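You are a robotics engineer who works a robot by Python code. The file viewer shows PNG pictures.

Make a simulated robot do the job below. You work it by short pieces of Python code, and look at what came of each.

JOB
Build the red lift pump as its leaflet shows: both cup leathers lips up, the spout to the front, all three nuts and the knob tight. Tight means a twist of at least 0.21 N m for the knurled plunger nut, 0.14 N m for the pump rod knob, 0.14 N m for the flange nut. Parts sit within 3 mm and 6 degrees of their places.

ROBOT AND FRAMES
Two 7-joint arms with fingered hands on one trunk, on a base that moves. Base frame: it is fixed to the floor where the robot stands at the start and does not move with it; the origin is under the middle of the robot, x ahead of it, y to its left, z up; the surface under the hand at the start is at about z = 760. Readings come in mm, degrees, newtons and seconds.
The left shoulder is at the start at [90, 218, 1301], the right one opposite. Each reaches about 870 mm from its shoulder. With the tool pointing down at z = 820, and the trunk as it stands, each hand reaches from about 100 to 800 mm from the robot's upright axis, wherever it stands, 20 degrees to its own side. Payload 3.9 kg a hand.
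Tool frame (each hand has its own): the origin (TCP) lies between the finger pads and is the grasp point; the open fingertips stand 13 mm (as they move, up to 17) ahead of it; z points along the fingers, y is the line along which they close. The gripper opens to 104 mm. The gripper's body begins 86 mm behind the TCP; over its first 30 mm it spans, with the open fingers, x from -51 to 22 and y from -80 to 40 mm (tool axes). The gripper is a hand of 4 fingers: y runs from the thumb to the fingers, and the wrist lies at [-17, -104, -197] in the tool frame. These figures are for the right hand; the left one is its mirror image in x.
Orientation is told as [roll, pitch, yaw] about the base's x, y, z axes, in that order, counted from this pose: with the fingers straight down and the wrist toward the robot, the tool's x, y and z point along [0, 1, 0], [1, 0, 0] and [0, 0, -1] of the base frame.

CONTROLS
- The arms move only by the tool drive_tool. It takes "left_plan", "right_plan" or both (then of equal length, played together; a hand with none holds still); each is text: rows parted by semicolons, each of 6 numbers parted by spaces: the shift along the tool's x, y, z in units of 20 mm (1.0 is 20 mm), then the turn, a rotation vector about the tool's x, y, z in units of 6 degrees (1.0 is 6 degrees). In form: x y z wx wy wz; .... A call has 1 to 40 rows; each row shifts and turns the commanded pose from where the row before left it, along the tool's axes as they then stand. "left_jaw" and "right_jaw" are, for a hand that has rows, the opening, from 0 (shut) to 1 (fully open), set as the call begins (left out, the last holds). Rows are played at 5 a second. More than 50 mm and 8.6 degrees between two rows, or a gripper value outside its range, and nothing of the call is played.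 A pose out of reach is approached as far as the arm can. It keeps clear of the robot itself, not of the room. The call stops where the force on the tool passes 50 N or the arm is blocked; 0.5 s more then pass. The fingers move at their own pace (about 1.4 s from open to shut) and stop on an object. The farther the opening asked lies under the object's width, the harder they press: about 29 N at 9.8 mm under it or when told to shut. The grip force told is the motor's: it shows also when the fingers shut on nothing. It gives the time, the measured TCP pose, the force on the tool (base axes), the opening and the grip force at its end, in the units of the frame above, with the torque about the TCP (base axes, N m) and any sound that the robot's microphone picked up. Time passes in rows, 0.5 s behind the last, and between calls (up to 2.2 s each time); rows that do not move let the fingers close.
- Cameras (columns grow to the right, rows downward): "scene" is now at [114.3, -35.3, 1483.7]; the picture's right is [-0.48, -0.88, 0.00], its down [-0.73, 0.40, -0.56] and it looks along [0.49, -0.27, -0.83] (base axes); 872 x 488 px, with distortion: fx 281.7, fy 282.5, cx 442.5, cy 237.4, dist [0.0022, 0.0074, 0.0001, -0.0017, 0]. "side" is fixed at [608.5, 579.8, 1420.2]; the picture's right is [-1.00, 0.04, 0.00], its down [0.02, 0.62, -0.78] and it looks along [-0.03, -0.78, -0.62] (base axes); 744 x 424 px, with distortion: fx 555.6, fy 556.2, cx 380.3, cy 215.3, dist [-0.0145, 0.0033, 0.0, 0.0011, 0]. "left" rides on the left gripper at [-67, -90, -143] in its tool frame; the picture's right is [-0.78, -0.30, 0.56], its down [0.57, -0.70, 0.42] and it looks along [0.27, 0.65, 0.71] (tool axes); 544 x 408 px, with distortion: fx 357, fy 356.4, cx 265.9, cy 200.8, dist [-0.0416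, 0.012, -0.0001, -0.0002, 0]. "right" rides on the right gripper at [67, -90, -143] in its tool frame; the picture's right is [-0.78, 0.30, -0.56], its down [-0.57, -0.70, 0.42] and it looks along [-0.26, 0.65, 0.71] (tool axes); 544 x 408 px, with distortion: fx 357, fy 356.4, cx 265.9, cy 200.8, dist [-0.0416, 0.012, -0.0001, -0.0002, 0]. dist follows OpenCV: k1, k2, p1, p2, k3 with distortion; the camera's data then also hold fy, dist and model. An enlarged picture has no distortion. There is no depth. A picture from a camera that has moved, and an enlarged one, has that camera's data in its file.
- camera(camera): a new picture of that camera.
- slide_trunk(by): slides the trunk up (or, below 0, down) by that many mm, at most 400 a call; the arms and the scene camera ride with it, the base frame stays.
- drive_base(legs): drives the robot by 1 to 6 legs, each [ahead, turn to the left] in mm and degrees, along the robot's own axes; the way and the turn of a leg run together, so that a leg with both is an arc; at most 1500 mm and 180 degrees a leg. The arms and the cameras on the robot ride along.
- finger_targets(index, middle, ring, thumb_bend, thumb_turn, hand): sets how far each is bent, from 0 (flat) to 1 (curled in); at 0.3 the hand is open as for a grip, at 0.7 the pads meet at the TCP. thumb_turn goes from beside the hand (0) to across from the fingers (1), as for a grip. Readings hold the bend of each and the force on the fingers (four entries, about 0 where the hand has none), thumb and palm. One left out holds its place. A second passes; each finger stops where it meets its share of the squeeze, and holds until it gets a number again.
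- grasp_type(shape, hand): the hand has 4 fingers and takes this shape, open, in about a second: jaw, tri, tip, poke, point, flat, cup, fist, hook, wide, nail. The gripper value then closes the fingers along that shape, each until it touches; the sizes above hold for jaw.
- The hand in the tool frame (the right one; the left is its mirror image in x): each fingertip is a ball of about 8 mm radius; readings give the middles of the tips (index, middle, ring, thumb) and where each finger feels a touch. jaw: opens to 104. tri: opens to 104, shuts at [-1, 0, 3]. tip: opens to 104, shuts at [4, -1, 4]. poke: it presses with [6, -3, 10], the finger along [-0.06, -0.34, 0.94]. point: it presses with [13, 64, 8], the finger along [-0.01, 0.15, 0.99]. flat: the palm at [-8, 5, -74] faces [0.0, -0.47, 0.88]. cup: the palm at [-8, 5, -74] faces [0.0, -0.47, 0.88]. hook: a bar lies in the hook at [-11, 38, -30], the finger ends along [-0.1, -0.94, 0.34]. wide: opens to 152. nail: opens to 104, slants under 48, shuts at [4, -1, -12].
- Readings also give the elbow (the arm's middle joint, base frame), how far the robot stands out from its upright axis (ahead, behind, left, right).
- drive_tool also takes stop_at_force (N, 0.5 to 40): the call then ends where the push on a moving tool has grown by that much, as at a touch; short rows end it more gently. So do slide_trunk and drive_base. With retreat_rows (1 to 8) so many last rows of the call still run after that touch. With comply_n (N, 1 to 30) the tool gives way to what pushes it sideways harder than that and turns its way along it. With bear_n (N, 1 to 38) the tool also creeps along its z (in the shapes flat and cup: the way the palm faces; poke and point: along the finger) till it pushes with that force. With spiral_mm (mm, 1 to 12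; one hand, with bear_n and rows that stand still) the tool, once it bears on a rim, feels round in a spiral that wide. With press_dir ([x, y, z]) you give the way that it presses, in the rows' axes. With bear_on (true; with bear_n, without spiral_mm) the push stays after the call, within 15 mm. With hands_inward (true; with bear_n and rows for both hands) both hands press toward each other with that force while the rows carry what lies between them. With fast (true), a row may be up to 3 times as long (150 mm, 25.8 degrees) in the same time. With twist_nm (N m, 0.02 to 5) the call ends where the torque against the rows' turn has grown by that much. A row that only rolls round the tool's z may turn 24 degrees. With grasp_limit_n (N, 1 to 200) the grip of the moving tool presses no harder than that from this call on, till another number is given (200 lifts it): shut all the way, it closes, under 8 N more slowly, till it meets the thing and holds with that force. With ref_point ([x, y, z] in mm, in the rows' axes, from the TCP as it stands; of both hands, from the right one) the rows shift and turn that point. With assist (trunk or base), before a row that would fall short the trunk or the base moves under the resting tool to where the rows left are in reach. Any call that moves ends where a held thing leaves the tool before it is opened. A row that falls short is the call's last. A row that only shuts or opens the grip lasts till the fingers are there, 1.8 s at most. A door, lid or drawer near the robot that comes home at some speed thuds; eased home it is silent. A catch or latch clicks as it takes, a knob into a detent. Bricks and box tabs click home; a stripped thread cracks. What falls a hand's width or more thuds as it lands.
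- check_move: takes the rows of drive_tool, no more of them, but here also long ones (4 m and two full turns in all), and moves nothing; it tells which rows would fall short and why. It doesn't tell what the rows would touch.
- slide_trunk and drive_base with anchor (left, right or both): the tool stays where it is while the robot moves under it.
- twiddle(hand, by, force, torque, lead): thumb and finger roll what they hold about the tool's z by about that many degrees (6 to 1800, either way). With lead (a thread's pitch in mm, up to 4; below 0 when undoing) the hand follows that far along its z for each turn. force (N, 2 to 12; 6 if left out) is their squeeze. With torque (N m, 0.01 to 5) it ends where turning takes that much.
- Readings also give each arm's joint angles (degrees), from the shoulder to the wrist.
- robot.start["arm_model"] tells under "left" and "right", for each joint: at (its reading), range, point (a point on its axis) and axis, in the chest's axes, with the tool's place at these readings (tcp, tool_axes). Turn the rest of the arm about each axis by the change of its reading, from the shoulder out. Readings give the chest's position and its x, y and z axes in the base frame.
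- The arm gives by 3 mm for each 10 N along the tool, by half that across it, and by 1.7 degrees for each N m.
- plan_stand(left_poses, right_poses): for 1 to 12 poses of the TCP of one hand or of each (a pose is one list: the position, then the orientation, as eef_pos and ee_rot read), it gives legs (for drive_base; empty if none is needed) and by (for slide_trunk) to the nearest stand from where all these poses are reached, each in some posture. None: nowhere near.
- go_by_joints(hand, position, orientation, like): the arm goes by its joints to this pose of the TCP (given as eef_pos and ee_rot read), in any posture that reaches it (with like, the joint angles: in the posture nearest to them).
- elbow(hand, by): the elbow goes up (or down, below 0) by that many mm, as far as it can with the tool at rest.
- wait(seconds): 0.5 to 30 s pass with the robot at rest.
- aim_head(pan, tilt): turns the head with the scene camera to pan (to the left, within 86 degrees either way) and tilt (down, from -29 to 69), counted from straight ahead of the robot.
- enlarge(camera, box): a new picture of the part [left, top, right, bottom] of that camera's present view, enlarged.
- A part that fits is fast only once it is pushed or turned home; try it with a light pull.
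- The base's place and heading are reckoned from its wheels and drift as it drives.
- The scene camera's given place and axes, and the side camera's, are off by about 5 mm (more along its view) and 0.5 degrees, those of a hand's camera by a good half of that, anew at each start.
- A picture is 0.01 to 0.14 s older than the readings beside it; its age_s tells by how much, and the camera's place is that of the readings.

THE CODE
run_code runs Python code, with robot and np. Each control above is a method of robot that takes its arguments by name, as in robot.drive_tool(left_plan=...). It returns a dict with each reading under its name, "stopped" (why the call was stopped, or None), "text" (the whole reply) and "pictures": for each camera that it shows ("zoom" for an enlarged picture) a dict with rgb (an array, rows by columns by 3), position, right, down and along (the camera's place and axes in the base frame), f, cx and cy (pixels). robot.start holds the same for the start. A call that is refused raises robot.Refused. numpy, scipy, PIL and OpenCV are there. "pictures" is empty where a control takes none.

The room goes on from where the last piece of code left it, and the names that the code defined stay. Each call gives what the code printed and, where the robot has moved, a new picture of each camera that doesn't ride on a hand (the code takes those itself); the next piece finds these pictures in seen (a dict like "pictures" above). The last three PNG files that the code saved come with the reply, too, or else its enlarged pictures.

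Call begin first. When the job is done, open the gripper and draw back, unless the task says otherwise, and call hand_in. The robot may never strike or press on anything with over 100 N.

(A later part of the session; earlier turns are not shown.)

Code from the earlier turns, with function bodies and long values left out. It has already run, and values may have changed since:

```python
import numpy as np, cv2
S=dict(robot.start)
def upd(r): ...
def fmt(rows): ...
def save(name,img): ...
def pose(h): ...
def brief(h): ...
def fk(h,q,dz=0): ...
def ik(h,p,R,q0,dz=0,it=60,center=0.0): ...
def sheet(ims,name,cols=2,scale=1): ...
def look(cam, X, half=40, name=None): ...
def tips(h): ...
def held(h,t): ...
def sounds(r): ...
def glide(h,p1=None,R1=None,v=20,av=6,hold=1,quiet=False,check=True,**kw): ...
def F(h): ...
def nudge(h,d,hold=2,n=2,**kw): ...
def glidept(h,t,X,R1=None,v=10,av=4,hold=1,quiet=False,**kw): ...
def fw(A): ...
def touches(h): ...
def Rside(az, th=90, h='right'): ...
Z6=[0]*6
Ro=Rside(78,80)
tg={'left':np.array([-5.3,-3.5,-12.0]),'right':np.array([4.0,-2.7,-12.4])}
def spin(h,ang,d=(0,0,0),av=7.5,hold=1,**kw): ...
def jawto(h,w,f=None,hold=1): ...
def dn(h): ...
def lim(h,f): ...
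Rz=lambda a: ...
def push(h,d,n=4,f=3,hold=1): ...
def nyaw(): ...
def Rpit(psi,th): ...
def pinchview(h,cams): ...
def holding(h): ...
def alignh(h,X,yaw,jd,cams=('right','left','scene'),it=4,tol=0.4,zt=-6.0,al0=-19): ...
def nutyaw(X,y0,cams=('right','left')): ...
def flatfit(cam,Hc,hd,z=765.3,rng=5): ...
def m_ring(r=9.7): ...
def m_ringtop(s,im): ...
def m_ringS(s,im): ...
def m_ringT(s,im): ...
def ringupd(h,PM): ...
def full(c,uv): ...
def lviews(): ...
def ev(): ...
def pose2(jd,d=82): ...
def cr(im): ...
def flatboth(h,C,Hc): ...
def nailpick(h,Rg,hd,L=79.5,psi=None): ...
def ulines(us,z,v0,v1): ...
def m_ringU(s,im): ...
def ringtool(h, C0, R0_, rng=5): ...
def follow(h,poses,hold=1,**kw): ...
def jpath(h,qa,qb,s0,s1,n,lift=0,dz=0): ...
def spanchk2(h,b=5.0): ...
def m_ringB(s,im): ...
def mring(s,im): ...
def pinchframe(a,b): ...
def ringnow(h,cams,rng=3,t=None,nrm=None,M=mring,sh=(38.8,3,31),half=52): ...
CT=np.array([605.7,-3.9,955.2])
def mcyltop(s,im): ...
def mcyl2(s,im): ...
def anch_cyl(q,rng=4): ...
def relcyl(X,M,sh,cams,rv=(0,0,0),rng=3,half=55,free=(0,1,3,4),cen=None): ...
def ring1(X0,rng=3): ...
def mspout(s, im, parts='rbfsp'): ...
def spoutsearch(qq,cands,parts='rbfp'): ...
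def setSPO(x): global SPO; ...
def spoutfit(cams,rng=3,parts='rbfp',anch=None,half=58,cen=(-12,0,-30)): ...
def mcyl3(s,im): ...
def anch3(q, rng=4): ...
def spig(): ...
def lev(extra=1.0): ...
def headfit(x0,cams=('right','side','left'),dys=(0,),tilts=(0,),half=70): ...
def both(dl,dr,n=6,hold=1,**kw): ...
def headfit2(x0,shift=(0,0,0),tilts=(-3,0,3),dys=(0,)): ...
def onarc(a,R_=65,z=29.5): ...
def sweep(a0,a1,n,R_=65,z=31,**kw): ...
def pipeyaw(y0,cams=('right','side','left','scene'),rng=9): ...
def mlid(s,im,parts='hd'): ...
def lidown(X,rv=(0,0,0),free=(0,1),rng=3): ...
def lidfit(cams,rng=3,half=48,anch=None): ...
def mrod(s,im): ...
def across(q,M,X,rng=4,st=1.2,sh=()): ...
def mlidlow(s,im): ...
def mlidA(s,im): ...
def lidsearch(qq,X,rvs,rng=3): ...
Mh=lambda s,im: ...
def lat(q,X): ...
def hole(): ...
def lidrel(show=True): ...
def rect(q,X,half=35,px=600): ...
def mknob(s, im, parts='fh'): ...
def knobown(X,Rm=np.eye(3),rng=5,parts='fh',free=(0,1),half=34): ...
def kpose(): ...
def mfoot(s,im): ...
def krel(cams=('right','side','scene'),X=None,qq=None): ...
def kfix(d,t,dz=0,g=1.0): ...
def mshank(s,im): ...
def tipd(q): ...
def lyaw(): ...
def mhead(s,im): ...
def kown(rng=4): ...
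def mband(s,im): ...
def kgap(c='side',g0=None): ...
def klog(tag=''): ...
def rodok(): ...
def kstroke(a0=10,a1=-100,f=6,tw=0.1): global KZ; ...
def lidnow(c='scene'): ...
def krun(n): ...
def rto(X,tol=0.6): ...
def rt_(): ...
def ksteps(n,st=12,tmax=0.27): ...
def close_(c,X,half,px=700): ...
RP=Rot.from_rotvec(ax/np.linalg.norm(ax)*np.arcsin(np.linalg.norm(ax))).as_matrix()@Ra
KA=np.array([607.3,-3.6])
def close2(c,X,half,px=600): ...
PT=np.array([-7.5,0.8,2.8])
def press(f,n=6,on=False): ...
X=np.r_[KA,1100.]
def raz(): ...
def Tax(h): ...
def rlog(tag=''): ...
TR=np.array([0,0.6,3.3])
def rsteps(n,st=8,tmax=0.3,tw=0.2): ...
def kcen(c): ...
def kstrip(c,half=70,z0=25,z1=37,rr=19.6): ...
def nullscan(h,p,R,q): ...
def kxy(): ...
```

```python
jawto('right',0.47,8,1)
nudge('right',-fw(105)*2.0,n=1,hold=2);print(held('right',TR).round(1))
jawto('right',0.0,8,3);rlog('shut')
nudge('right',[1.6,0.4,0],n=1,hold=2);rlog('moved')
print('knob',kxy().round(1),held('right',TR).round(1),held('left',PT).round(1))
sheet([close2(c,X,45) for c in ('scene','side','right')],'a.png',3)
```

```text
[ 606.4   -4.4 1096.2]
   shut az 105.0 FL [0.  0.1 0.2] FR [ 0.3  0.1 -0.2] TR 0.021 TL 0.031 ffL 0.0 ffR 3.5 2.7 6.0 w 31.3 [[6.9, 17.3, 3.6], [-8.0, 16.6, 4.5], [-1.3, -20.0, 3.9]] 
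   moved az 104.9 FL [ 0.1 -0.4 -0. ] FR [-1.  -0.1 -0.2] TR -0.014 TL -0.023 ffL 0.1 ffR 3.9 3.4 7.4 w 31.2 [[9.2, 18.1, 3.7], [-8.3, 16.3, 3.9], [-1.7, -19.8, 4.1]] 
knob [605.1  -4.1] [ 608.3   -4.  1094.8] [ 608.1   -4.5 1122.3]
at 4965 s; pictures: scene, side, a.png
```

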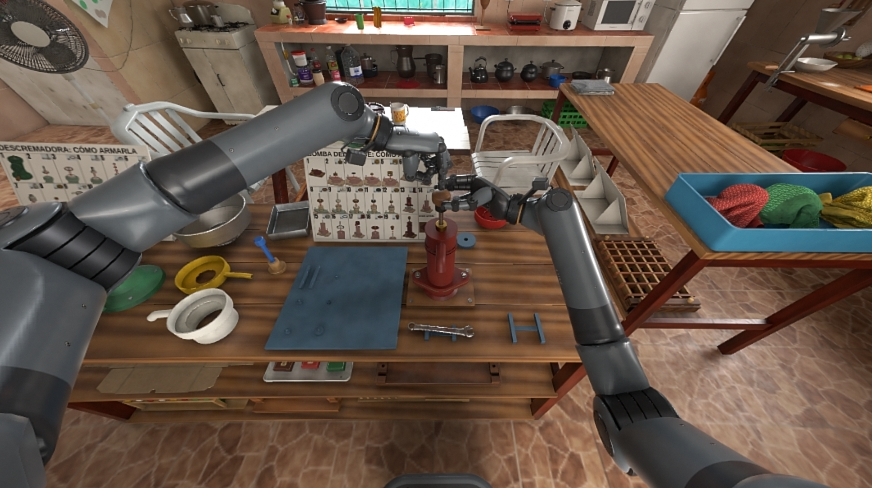

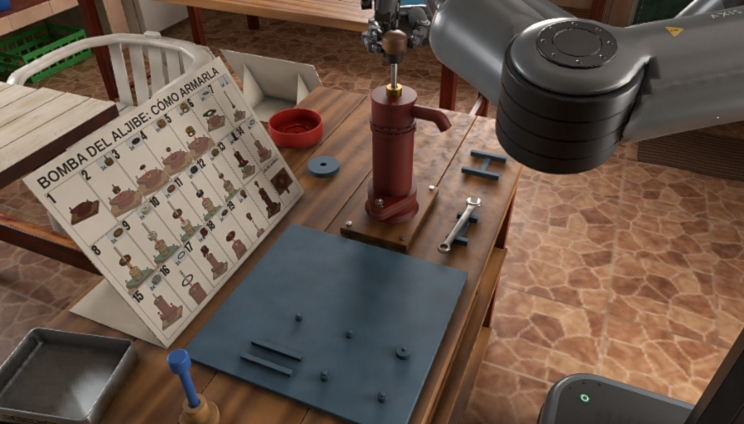

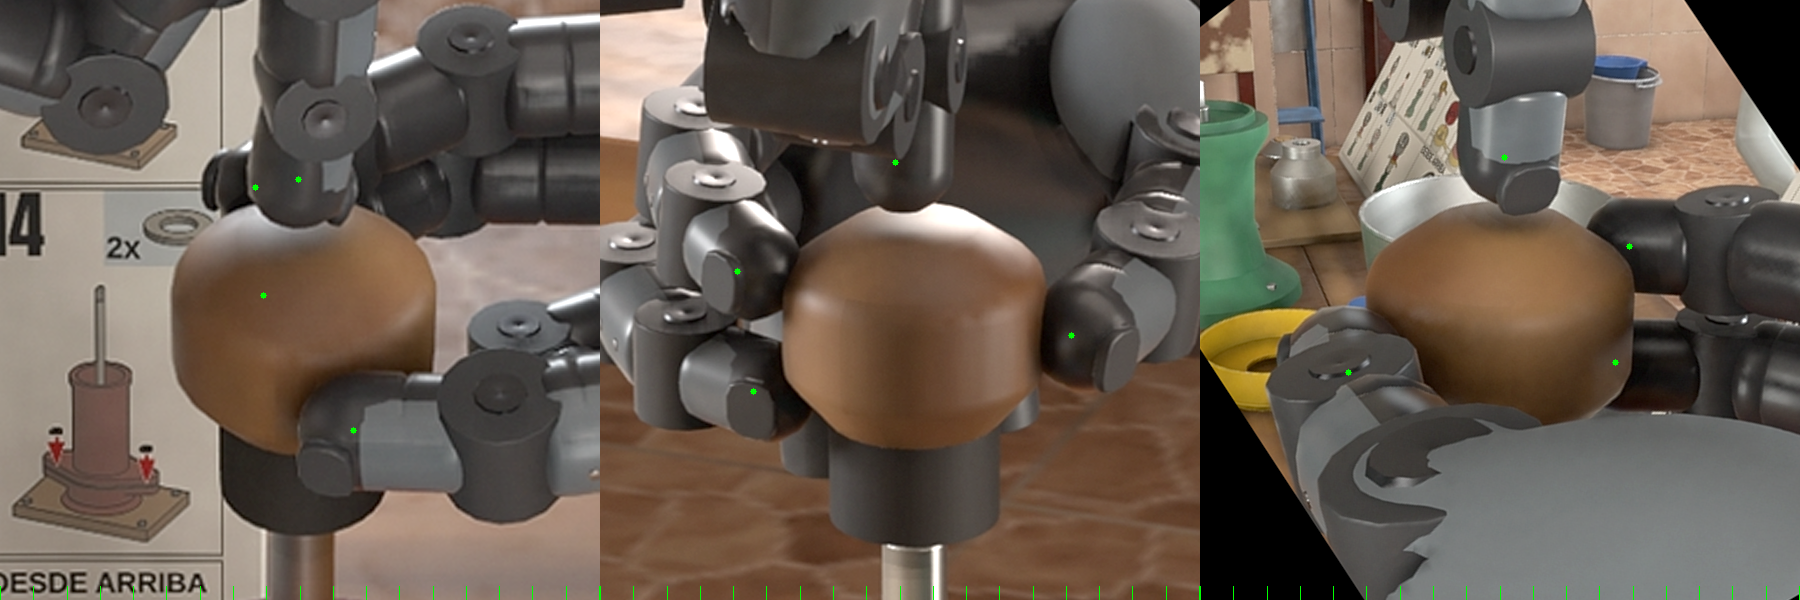

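```python
def pressd(f,d,n=4,hold=3,on=True):
    R=pose('left')[1];dd=R.T@np.array(d,float)/20/n
    r=upd(robot.drive_tool(left_plan=fmt([np.r_[dd,0,0,0]]*n+[Z6]*hold),bear_n=f,press_dir=dn('left'),bear_on=on));sounds(r);rlog('press %d'%f);return r
push('left',[-1.3,0,-3.5],n=4,f=3,hold=0)
pressd(12,[-0.5,0.8,0]);pressd(24,[-1.0,2.0,0],hold=5)
f=F('left')
if np.linalg.norm(f[:2])>3: pressd(24,[f[0]*0.35,f[1]*0.35,0],n=2,hold=2)
lim('right',17);rlog('17');lim('right',26);rlog('26')
TR=np.array([0,-1.0,3.3]);tg['right']=TR.copy();T0=held('right',TR);print(T0.round(1))
ST=[kstrip('side',50)]
r=spin('right',-6,av=3,hold=0,twist_nm=0.25);rlog();print(held('right',TR).round(1));ST.append(kstrip('side',50))
sheet([close2(c,X,45) for c in ('scene','side')]+[np.vstack(ST)],'a.png',3);lidnow('scene');
```

```text
left p [ 612.4   -0.8 1121.6] rpy [ -3.7 -19.7 -73.9] F [0.5 1.6 2.3] T [-0.04  0.01  0.03] w 0.1 gf 0.0 ff [2.5, 0.1, 0.1, 0.0, 0.0, 0.1] stop: None
   press 12 az 104.9 FL [-0.5  1.5 12.2] FR [ 0.8 -0.8  0.2] TR -0.027 TL -0.001 ffL 13.9 ffR 4.1 5.2 7.5 w 31.0 [[8.0, 17.9, 4.1], [-8.2, 16.7, 3.9], [-1.1, -20.6, 4.1]] 
   press 24 az 105.0 FL [-0.5  0.5 23.2] FR [ 1.7 -0.4  0.3] TR -0.033 TL 0.025 ffL 23.9 ffR 4.3 5.9 7.0 w 30.8 [[8.1, 17.7, 3.6], [-8.6, 18.2, 3.7], [-0.8, -20.4, 4.4]] 
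   17 az 105.0 FL [ 0.2 -0.2 23.6] FR [ 1.1 -0.2 -0.5] TR 0.034 TL 0.008 ffL 23.1 ffR 7.4 8.7 16.3 w 30.3 [[8.1, 18.8, 4.3], [-8.4, 16.8, 3.4], [-1.0, -20.1, 4.5]] 
   26 az 105.1 FL [ 1.3 -0.2 23.3] FR [-1.7  0.1 -0.4] TR 0.063 TL 0.022 ffL 23.1 ffR 12.7 12.4 25.9 w 27.9 [[8.4, 17.6, 4.5], [-8.3, 16.5, 4.1], [0.0, -19.7, 5.0]] 
[ 606.7   -4.6 1096.6]
    az 99.3 FL [ 2.4  1.1 22.3] FR [-3.  -1.1 -1.3] TR 0.206 TL -0.036 ffL 23.1 ffR 12.3 11.8 27.2 w 27.5 [[8.2, 18.0, 4.1], [-8.4, 17.4, 4.1], [-0.1, -20.0, 4.2]] 
[ 606.9   -4.6 1096.7]
  lid scene [ 0.1 -0.8  0.1] 58 0.11
at 4973 s; pictures: scene, side, a.png
```

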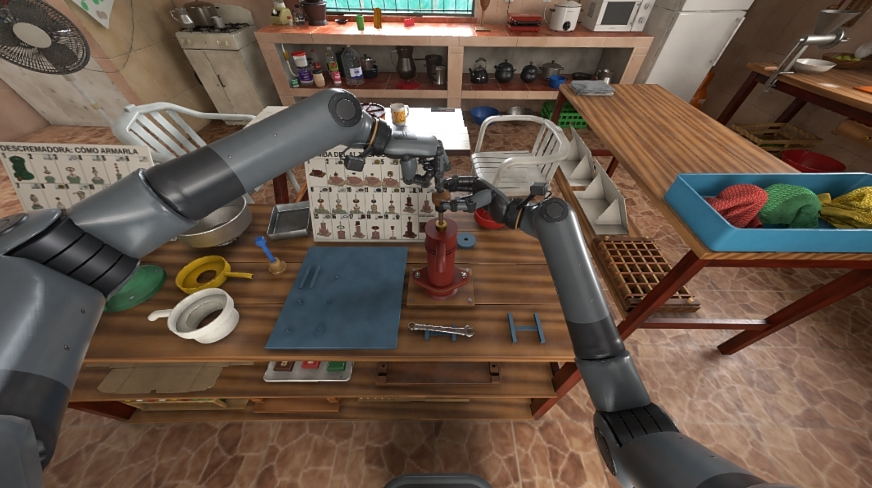

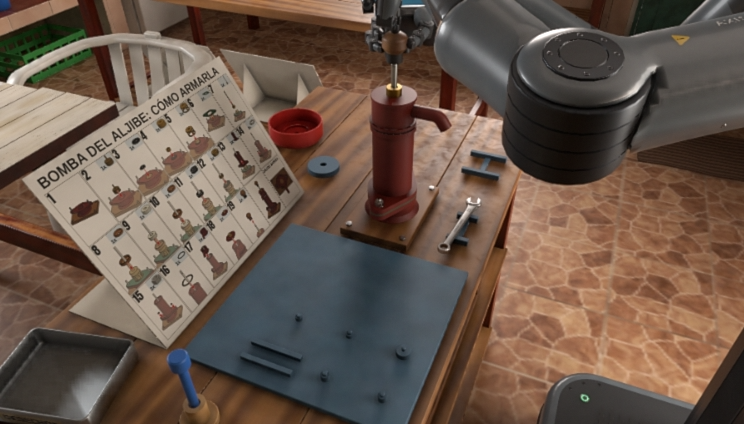

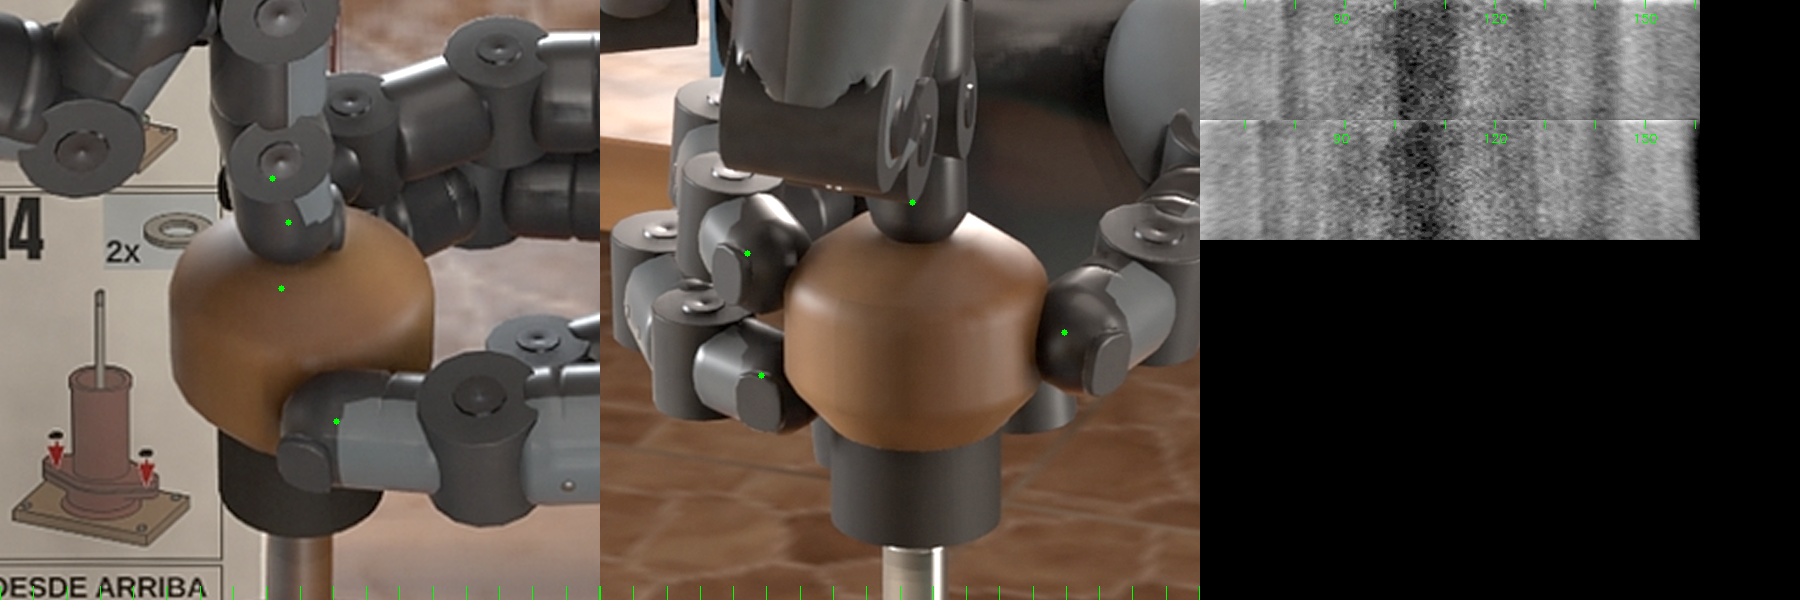

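```python
def rsteps(n,st=5,tmax=0.33,tw=0.25):
    for k in range(n):
        e=T0-held('right',TR);e[2]=0;f=F('right');f[2]=0
        d=np.clip(e*0.3,-0.6,0.6)+np.clip(f*0.12,-0.6,0.6)
        r=spin('right',-st,d=d,av=2.5,hold=0,twist_nm=tw);rlog();print('       ',held('right',TR).round(1));ST.append(kstrip('side',50)[30:90])
        tt=touches('right')
        if r.get('stopped') or Tax('right')>tmax or np.linalg.norm(F('right')[:2])>6 or len(tt)<3 or abs(tt[:,2].mean()-4)>1.6 or raz()<72: break
ST=ST[-1:]
rsteps(3)
sheet([close2(c,X,45) for c in ('scene','side')]+[np.vstack(ST)],'a.png',3);lidnow('scene');
```

```text
az 94.1 FL [ 1.8  2.7 23.3] FR [-3.6 -1.5 -2.3] TR 0.152 TL -0.006 ffL 23.0 ffR 12.3 12.8 26.5 w 27.5 [[8.2, 17.8, 4.5], [-7.6, 17.2, 4.2], [0.1, -20.1, 2.7]] 
        [ 607.5   -4.8 1096.8]
    az 89.1 FL [ 1.4  2.8 22.7] FR [ 0.5 -2.1 -0.6] TR 0.272 TL -0.055 ffL 23.6 ffR 12.5 13.7 26.8 w 27.5 [[8.1, 18.8, 3.9], [-7.9, 17.6, 4.0], [0.5, -18.9, 4.6]] 
        [ 606.7   -5.  1097. ]
    az 84.2 FL [ 0.   2.1 23.9] FR [ 0.1 -0.9 -1.8] TR 0.311 TL -0.071 ffL 23.6 ffR 13.0 14.6 26.6 w 27.5 [[8.3, 18.9, 3.8], [-8.5, 18.0, 3.7], [0.0, -19.2, 3.3]] 
        [ 605.7   -5.3 1095.2]
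  lid scene [ 0.2 -0.6  0.3] 59 0.13
at 4975 s; pictures: scene, side, a.png
```

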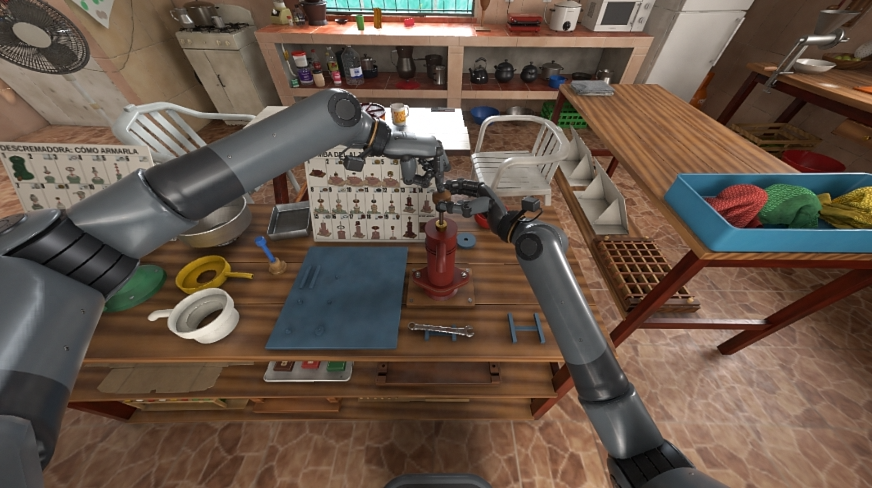

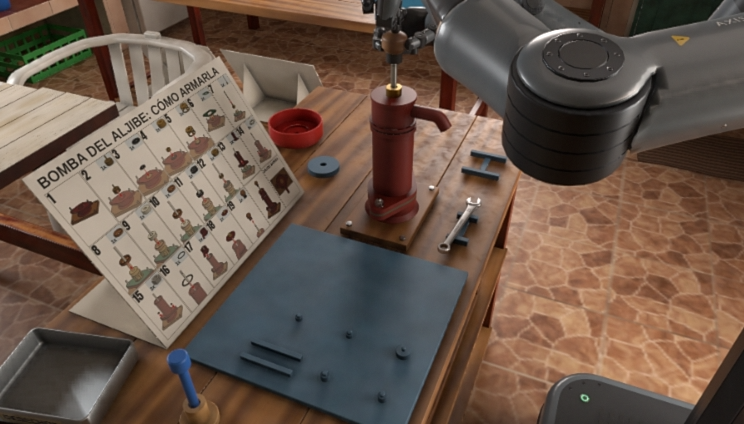

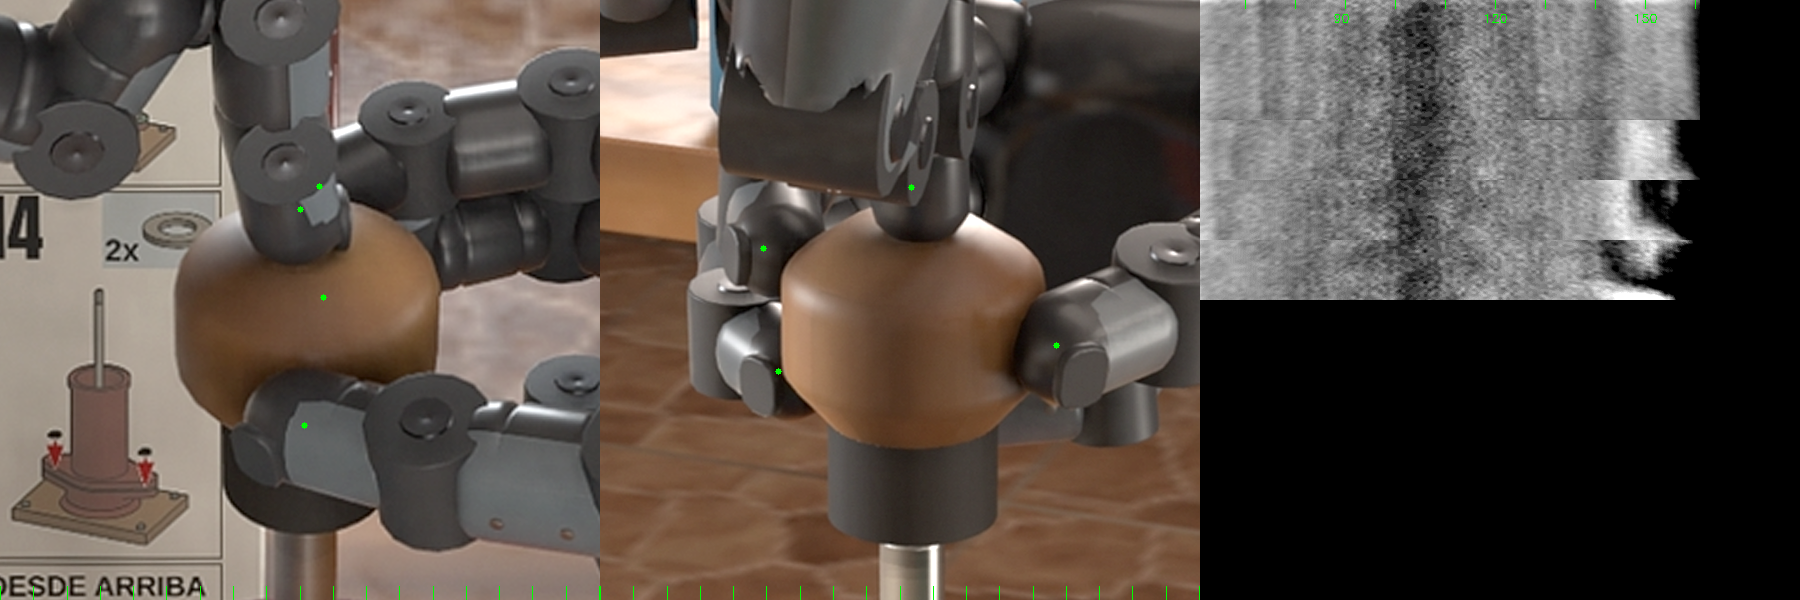

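```python
for k in range(2):
    sounds(upd(robot.wait(seconds=0.5)));rlog('held')
ST=[kstrip('side',70)]
def rsteps(n,st=5,tmax=0.38,tw=0.15):
    for k in range(n):
        e=T0-held('right',TR);e[2]=0;f=F('right');f[2]=0
        d=np.clip(e*0.3,-0.6,0.6)+np.clip(f*0.12,-0.6,0.6)
        r=spin('right',-st,d=d,av=2.5,hold=0,twist_nm=tw);rlog();print('       ',held('right',TR).round(1));ST.append(kstrip('side',70)[20:100])
        tt=touches('right')
        if r.get('stopped') or Tax('right')>tmax or np.linalg.norm(F('right')[:2])>6 or len(tt)<3 or abs(tt[:,2].mean()-4)>1.6 or raz()<72: break
rsteps(2)
sheet([close2(c,X,45) for c in ('scene',)]+[np.vstack(ST)],'a.png',2);lidnow('scene');
```

```text
held az 84.2 FL [-0.5  3.1 23.4] FR [-0.  -1.3 -1.2] TR 0.231 TL -0.044 ffL 23.3 ffR 12.5 15.0 26.2 w 27.2 [[8.4, 18.9, 3.8], [-8.4, 17.7, 3.8], [0.0, -19.1, 2.7]] 
   held az 84.2 FL [-0.6  2.7 23.3] FR [ 0.1 -1.8 -1.6] TR 0.242 TL -0.075 ffL 23.3 ffR 12.5 14.9 26.1 w 27.2 [[8.2, 19.0, 3.8], [-8.1, 18.2, 3.7], [0.3, -19.7, 2.7]] 
    az 79.2 FL [-0.8  3.1 23.7] FR [ 0.9 -0.8 -1.9] TR 0.286 TL -0.063 ffL 23.4 ffR 12.8 15.6 25.7 w 27.6 [[8.2, 19.1, 3.7], [-8.1, 18.0, 4.3], [-0.9, -18.6, 1.9]] 
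        [ 605.6   -5.3 1095.2]
    az 74.0 FL [-0.3  2.4 22.8] FR [ 0.8 -0.8 -2.1] TR 0.305 TL -0.089 ffL 22.7 ffR 12.6 15.5 25.5 w 27.7 [[8.0, 19.2, 4.4], [-7.6, 18.2, 3.5], [-1.3, -18.3, 1.7]] 
        [ 605.7   -5.  1095.3]
  lid scene [ 0.3 -0.4  0.3] 56 0.12
at 4978 s; pictures: scene, side, a.png
```

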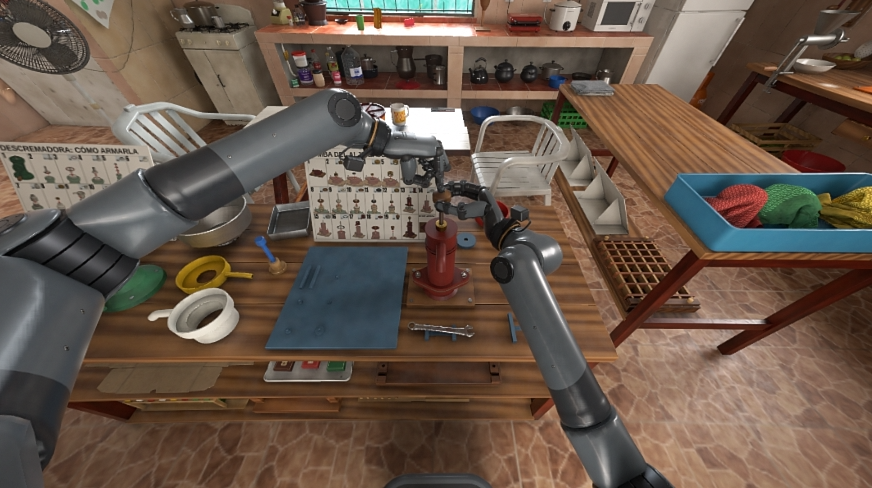

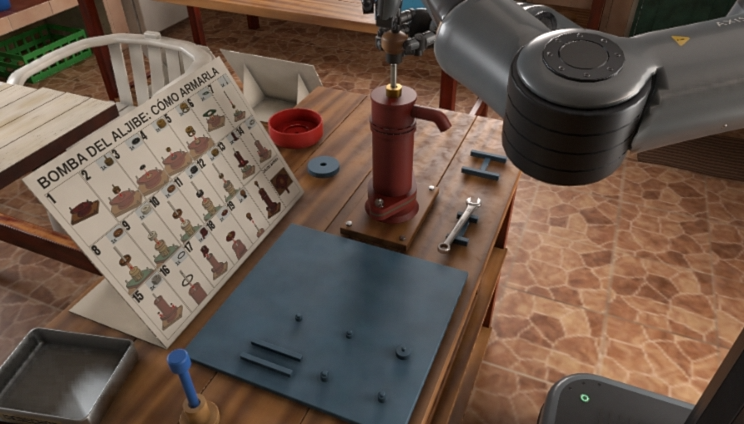

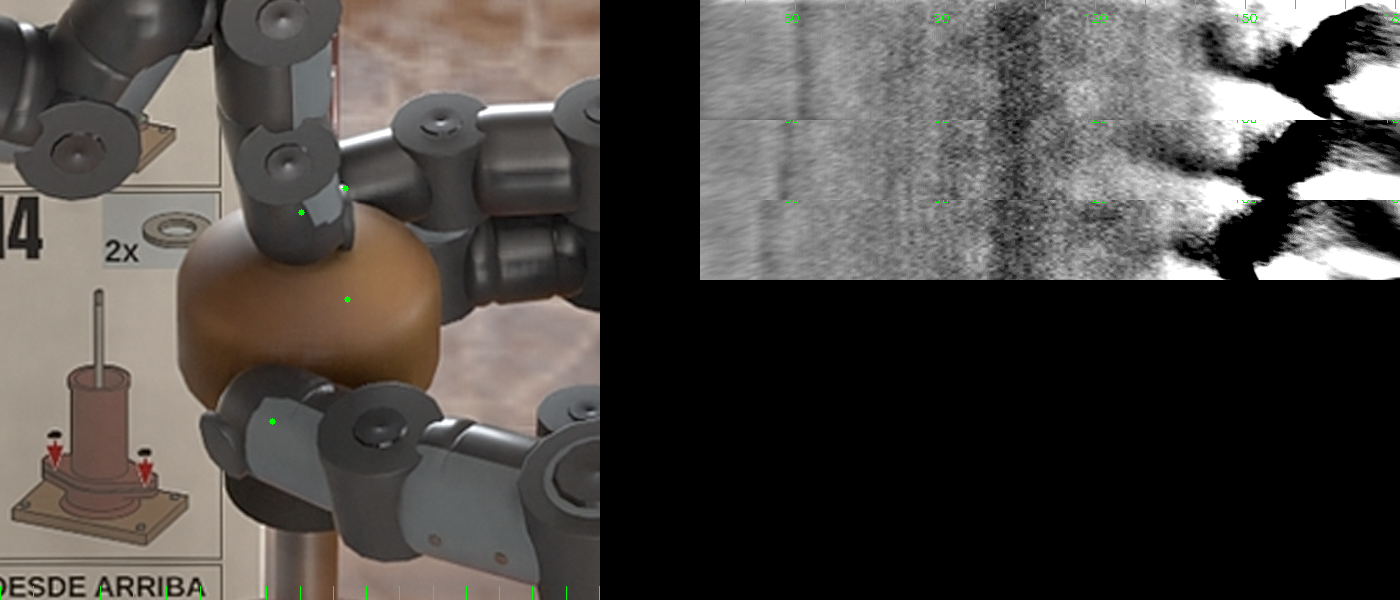

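```python
lim('right',12);jawto('right',0.62,10,2);rlog('open')
R=pose('left')[1];r=upd(robot.drive_tool(left_plan=fmt([np.r_[R.T@np.array([0.2,-0.3,2.])/20,0,0,0]]*12+[Z6])));sounds(r);brief('left')
glidept('right',TR,np.r_[KA,1097]-fw(78)*75,v=9,stop_at_force=3,hold=1)
p,R=pose('left');glide('left',p+[0,20,30],v=10)
jawto('right',0.2,10,1)
glide('right',[556,-138,974],Rz(22)@Ro,v=14,av=5,stop_at_force=4,hold=2)
KZ=1065.5;KA=kxy();print(KA.round(1));kgap.g=3.8;g2=kgap('right');print(g2[:4])
sheet([g2[4],lidnow('side'),look('right',CT+[0,0,25],60)['rgb'],lidnow('scene')],'a.png',2)
```

```text
open az 73.7 FL [ 0.   1.9 22.5] FR [ 0.3 -0.2 -1.6] TR 0.012 TL -0.035 ffL 22.3 ffR 0.0 0.0 0.0 w 63.6 [] 
left p [ 612.5   -0.7 1127.4] rpy [ -3.6 -19.8 -74. ] F [ 0.5 -0.4  0.1] T [ 0.01 -0.01 -0.02] w 0.1 gf 0.0 ff [0.0, 0.1, 0.1, 0.0, 0.1, 0.1] stop: None
  at [ 588.3  -74.8 1100.2] F [ 0.7 -0.   0. ] [1.7, 23.3, -15.5, 121.8, 44.0, -27.7, 71.7] 
left p [ 615.3   18.9 1158.7] rpy [ -3.7 -19.9 -74.1] F [ 0.7 -0.1  0.5] T [-0.01 -0.    0.  ] w 0.1 gf 0.0 ff [0.0, 0.0, 0.0, 0.0, 0.0, 0.0] stop: None
right p [ 555.6 -138.9  973.3] rpy [80.   0.   9.7] F [-0.2  0.1 -0.4] T [-0.01 -0.01  0.01] w 19.3 gf 0.0 ff [0.1, 0.0, 0.0, 0.0, 0.1, 0.0] stop: None
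[605.7  -4. ]
(np.float64(3.8779477106963895), 65, 12, array([ 609.47,   -5.52, 1065.18]))
  lid side [-0.6 -0.3  0.1] 85 0.05
  lid scene [ 0.3 -0.2  0.3] 55 0.11
at 4998 s; pictures: scene, side, a.png
```

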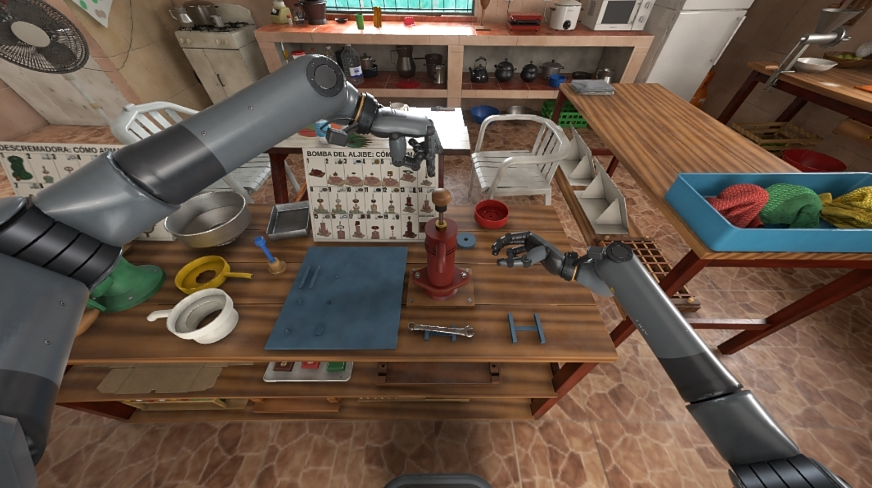

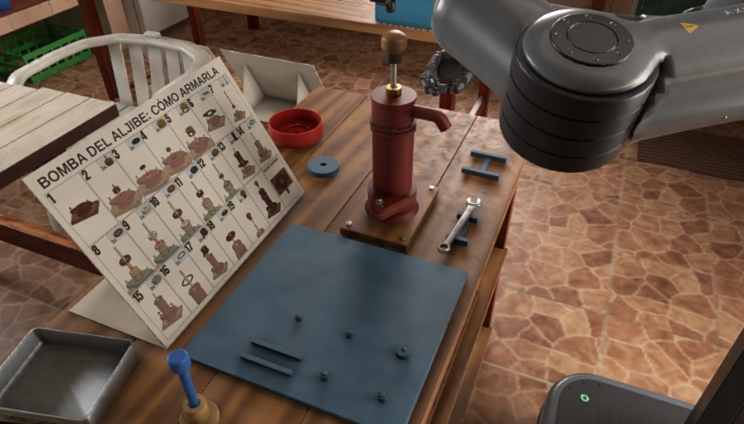

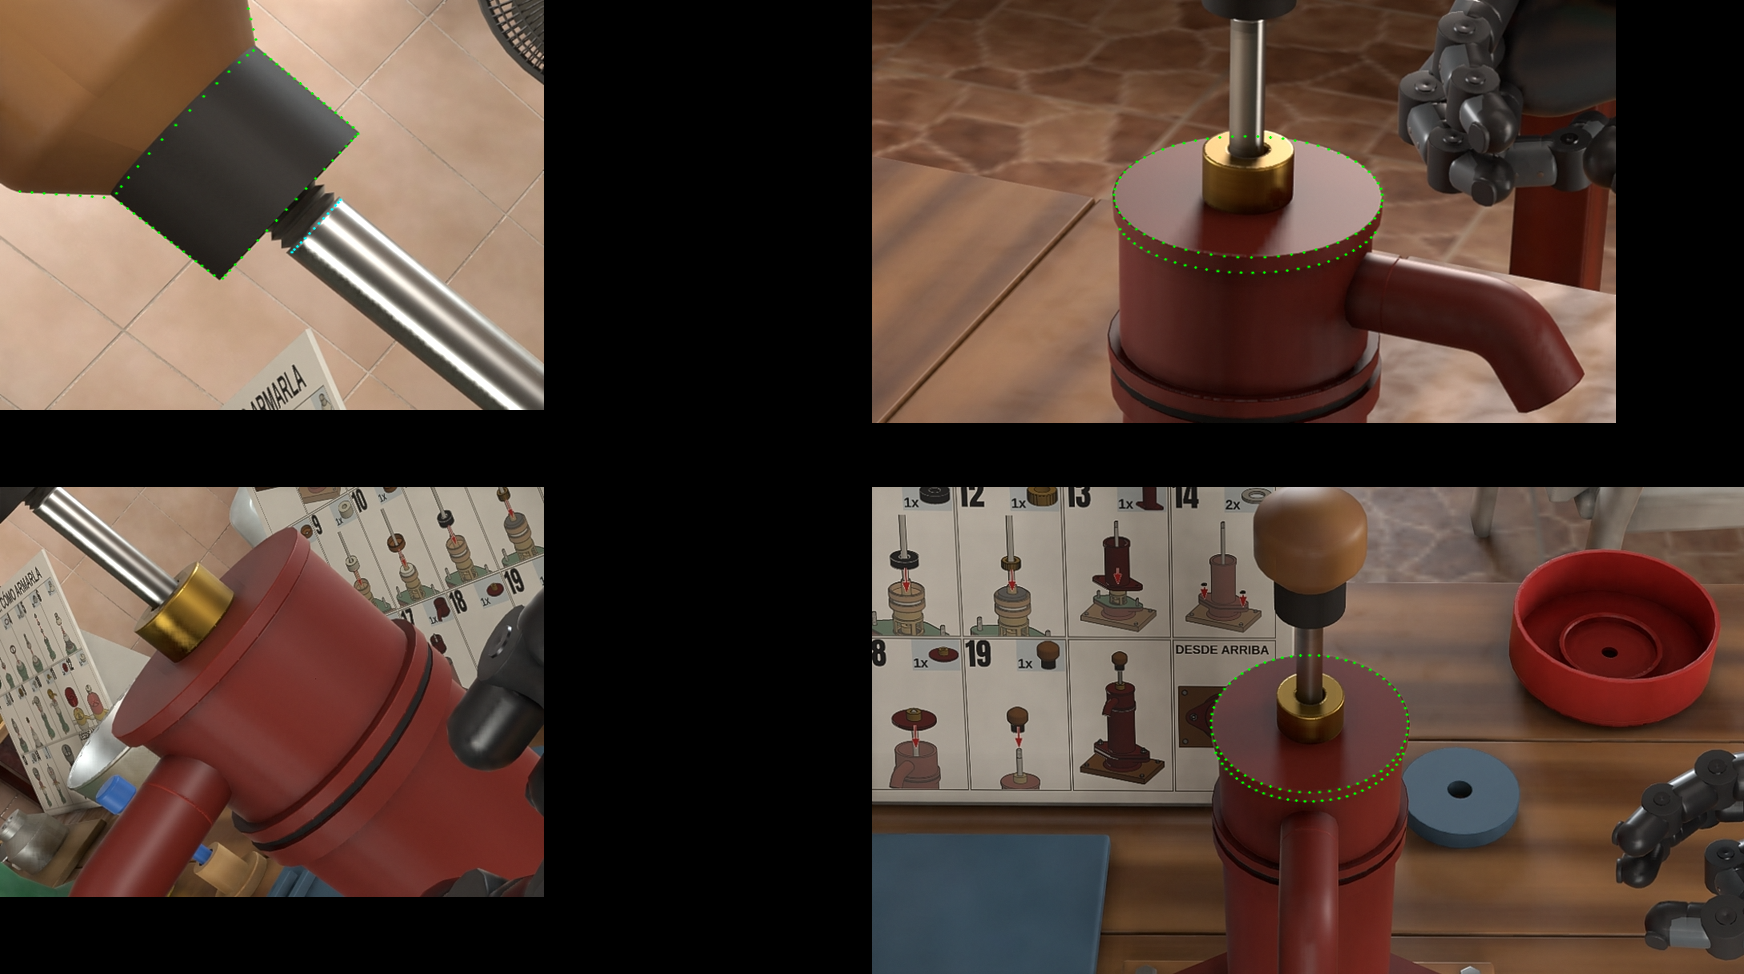

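```python
def thread_view():
    X=np.r_[KA,1064.];q=look('right',X,12);mknob.at=np.r_[KA,1065.5];mknob.R=np.eye(3)
    g,n,n2,Y,_=kgap('right');return rect(q,Y-[0,0,g],9,540)['rgb'],g
TV0,g0=thread_view();KS0=[kstrip(c) for c in ('side','right')];print(g0,pose('right')[0].round(1))
RO_=pose('right')
glidept('right',TR,np.r_[KA,1097]-fw(105)*70,Rside(105,88),v=12,av=4,stop_at_force=3,hold=1);print(S['right_elbow'])
jawto('right',0.6,8,2)
if S['right_elbow'][2]>1035: sounds(upd(robot.elbow(hand='right',by=1012-S['right_elbow'][2])))
KA=np.array([607.3,-3.8])
glidept('left',PT,np.r_[KA+[-0.3,0],1125.],RP,v=6,av=4,stop_at_force=3,hold=2)
glidept('right',TR,np.r_[KA+[-0.3,-0.8],1097],Rside(105,88),v=7,stop_at_force=2.5,hold=3)
print('knob',kxy().round(1),held('right',TR).round(1),held('left',PT).round(1))
sheet([close2(c,X,45) for c in ('scene','side','right')],'a.png',3);sheet([TV0,np.vstack(KS0)],'b.png',2)
```

```text
3.8767353299169827 [ 555.6 -138.9  973.3]
  at [ 624.3  -71.6 1096.7] F [-0.2 -0.4 -0.4] [27.6, 35.6, -13.2, 88.8, 115.9, -51.8, 21.8] 
[67.4, -434.5, 1061.3]
  at [ 607.3   -5.2 1127. ] F [ 0.2 -0.1 -0.2] [67.2, 52.3, -51.5, 94.7, 110.6, -51.0, -28.4] 
  at [ 607.2   -4.5 1096.4] F [ 0.2  0.2 -0.2] [23.1, 14.1, -4.6, 96.2, 88.2, -59.3, 31.6] 
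knob [605.9  -4.5] [ 607.2   -4.5 1096.4] [ 607.4   -5.3 1127. ]
at 5015 s; pictures: scene, side, a.png, b.png
```

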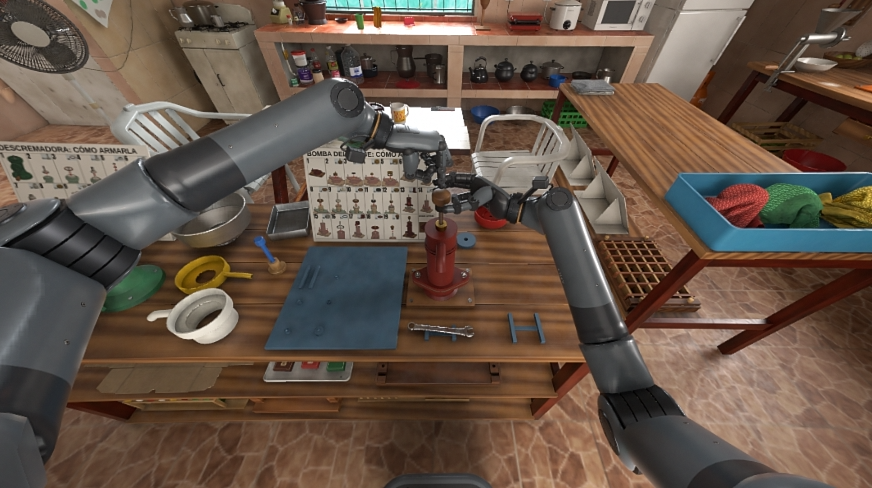

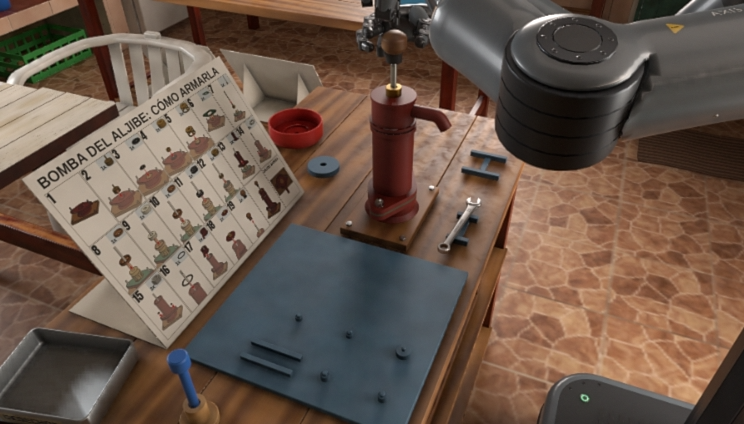

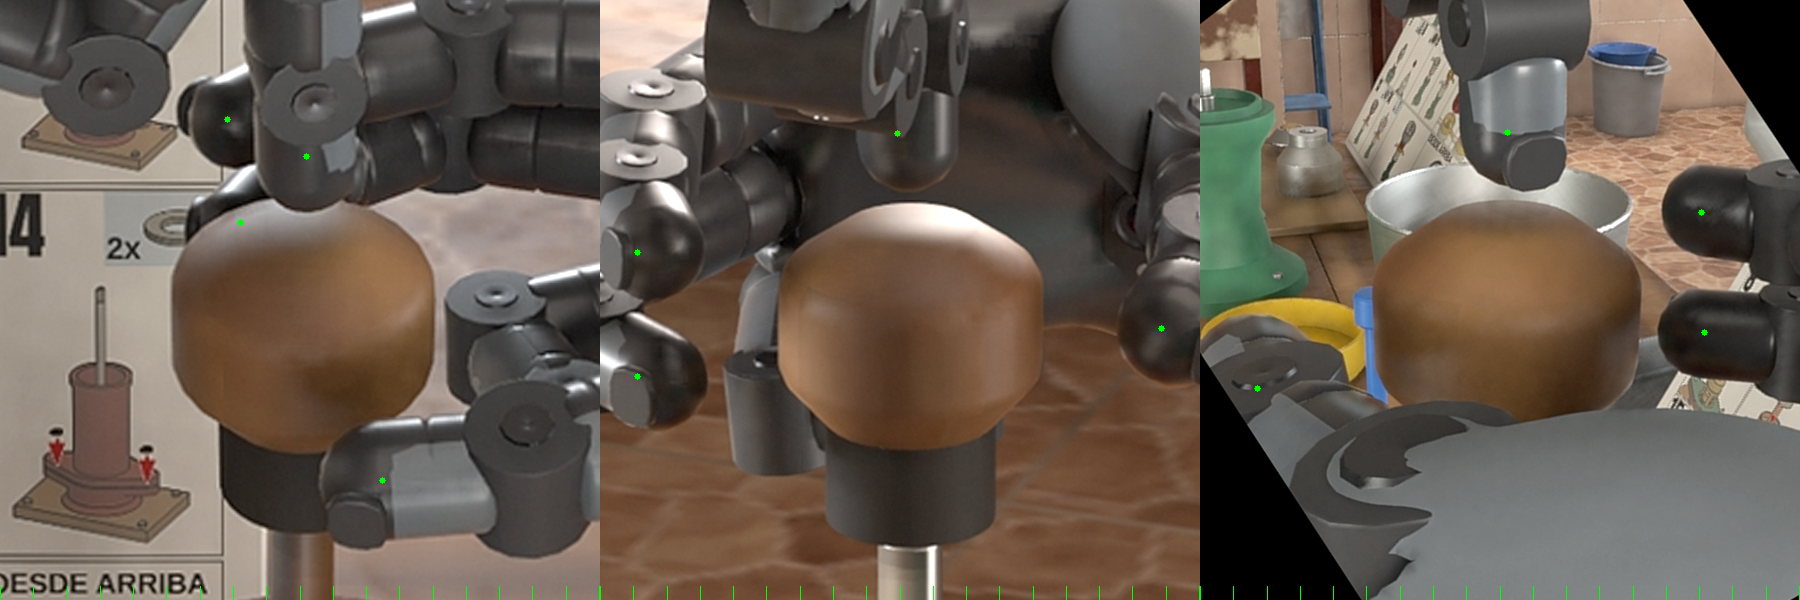

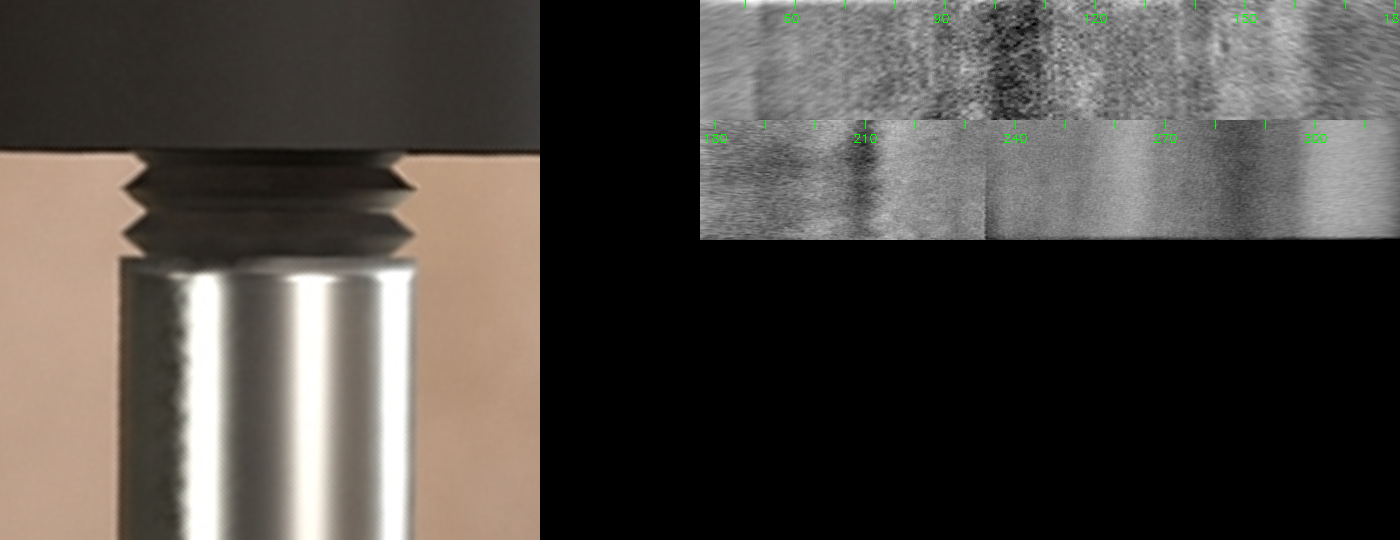

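```python
jawto('right',0.45,6,1);jawto('right',0.0,8,3);rlog('shut')
push('left',[-0.3,0.8,-7],n=7,f=3,hold=0)
pressd(12,[-0.5,0.6,0]);pressd(24,[-1.0,1.6,0],hold=3);pressd(32,[-0.6,1.2,0],hold=5)
f=F('left')
if np.linalg.norm(f[:2])>3: pressd(32,[f[0]*0.35,f[1]*0.35,0],n=2,hold=2)
lim('right',17);rlog('17');lim('right',29);rlog('29')
T0=held('right',TR);print(T0.round(1));ST=[kstrip('side',70)]
if np.linalg.norm(F('right')[:2])<5: rsteps(3,tmax=0.42,tw=0.3)
sheet([close2(c,X,45) for c in ('scene','side')]+[np.vstack(ST)],'a.png',3);lidnow('scene');
```

```text
shut az 105.2 FL [-0.  -0.3  0.1] FR [-0.   0.3  0.1] TR -0.010 TL 0.008 ffL 0.1 ffR 3.7 2.9 7.1 w 33.7 [[8.3, 17.9, 3.5], [-7.9, 18.9, 3.4], [0.7, -18.7, 2.3]] 
left p [ 614.     1.  1122.2] rpy [ -3.7 -19.7 -74.5] F [ 0.1 -0.3  2.5] T [-0.04 -0.03  0.02] w 0.1 gf 0.1 ff [1.9, 0.0, 0.0, 0.0, 0.1, 0.1] stop: None
   press 12 az 105.2 FL [-0.  -0.1 10.6] FR [ 1.6 -0.   0.1] TR -0.033 TL 0.020 ffL 11.4 ffR 4.0 3.7 6.2 w 33.2 [[7.9, 17.2, 4.9], [-7.8, 19.1, 2.9], [1.0, -19.5, 3.8]] 
   press 24 az 105.1 FL [ 0.7 -0.6 23.3] FR [ 1.9 -0.1 -0.3] TR 0.008 TL 0.003 ffL 23.4 ffR 4.0 4.5 6.1 w 33.2 [[7.9, 18.0, 3.9], [-7.9, 19.1, 3.6], [-1.1, -19.3, 3.2]] 
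   press 32 az 105.1 FL [-0.3  0.8 32. ] FR [ 2.9 -0.5 -0.1] TR -0.006 TL 0.016 ffL 32.6 ffR 4.5 5.3 5.7 w 33.2 [[8.4, 18.3, 3.7], [-7.7, 18.6, 3.1], [-0.9, -17.7, 2.9]] 
   17 az 105.1 FL [-0.7  1.1 32.4] FR [ 3.2 -0.7  0.1] TR -0.004 TL -0.010 ffL 32.4 ffR 8.9 8.7 14.1 w 32.3 [[8.0, 19.4, 2.6], [-7.7, 18.6, 3.3], [-1.7, -17.5, 3.1]] 
   29 az 105.2 FL [-0.6  1.5 32.1] FR [ 2.9 -1.1  0.2] TR 0.045 TL 0.012 ffL 32.2 ffR 14.5 14.9 26.4 w 28.9 [[7.6, 19.0, 3.3], [-7.9, 19.4, 3.0], [-0.4, -18.0, 2.4]] 
[ 604.2   -5.6 1097.1]
    az 100.7 FL [ 1.6  1.8 32.7] FR [ 0.  -1.3 -1.4] TR 0.222 TL -0.031 ffL 32.6 ffR 14.3 15.5 28.3 w 28.4 [[7.4, 19.0, 3.2], [-7.4, 19.0, 3.2], [-1.7, -17.5, 2.6]] 
        [ 604.6   -5.5 1097.2]
    az 95.7 FL [ 2.2  1.2 32.3] FR [ 0.7 -1.8 -0.6] TR 0.395 TL -0.109 ffL 32.1 ffR 15.1 15.9 28.9 w 28.3 [[7.5, 18.9, 3.7], [-7.4, 20.2, 3.0], [-0.2, -18.0, 3.6]] 
        [ 604.5   -4.5 1097.4]
    az 90.7 FL [ 0.8  1.9 31.8] FR [ 0.9 -1.1  0.1] TR 0.346 TL -0.096 ffL 32.6 ffR 14.9 16.3 27.8 w 27.9 [[8.6, 19.8, 4.1], [-7.9, 20.8, 4.1], [-0.5, -18.2, 3.0]] 
        [ 604.4   -4.8 1097.2]
  lid scene [ 0.1 -0.3  0.1] 57 0.12
at 5029 s; pictures: scene, side
```

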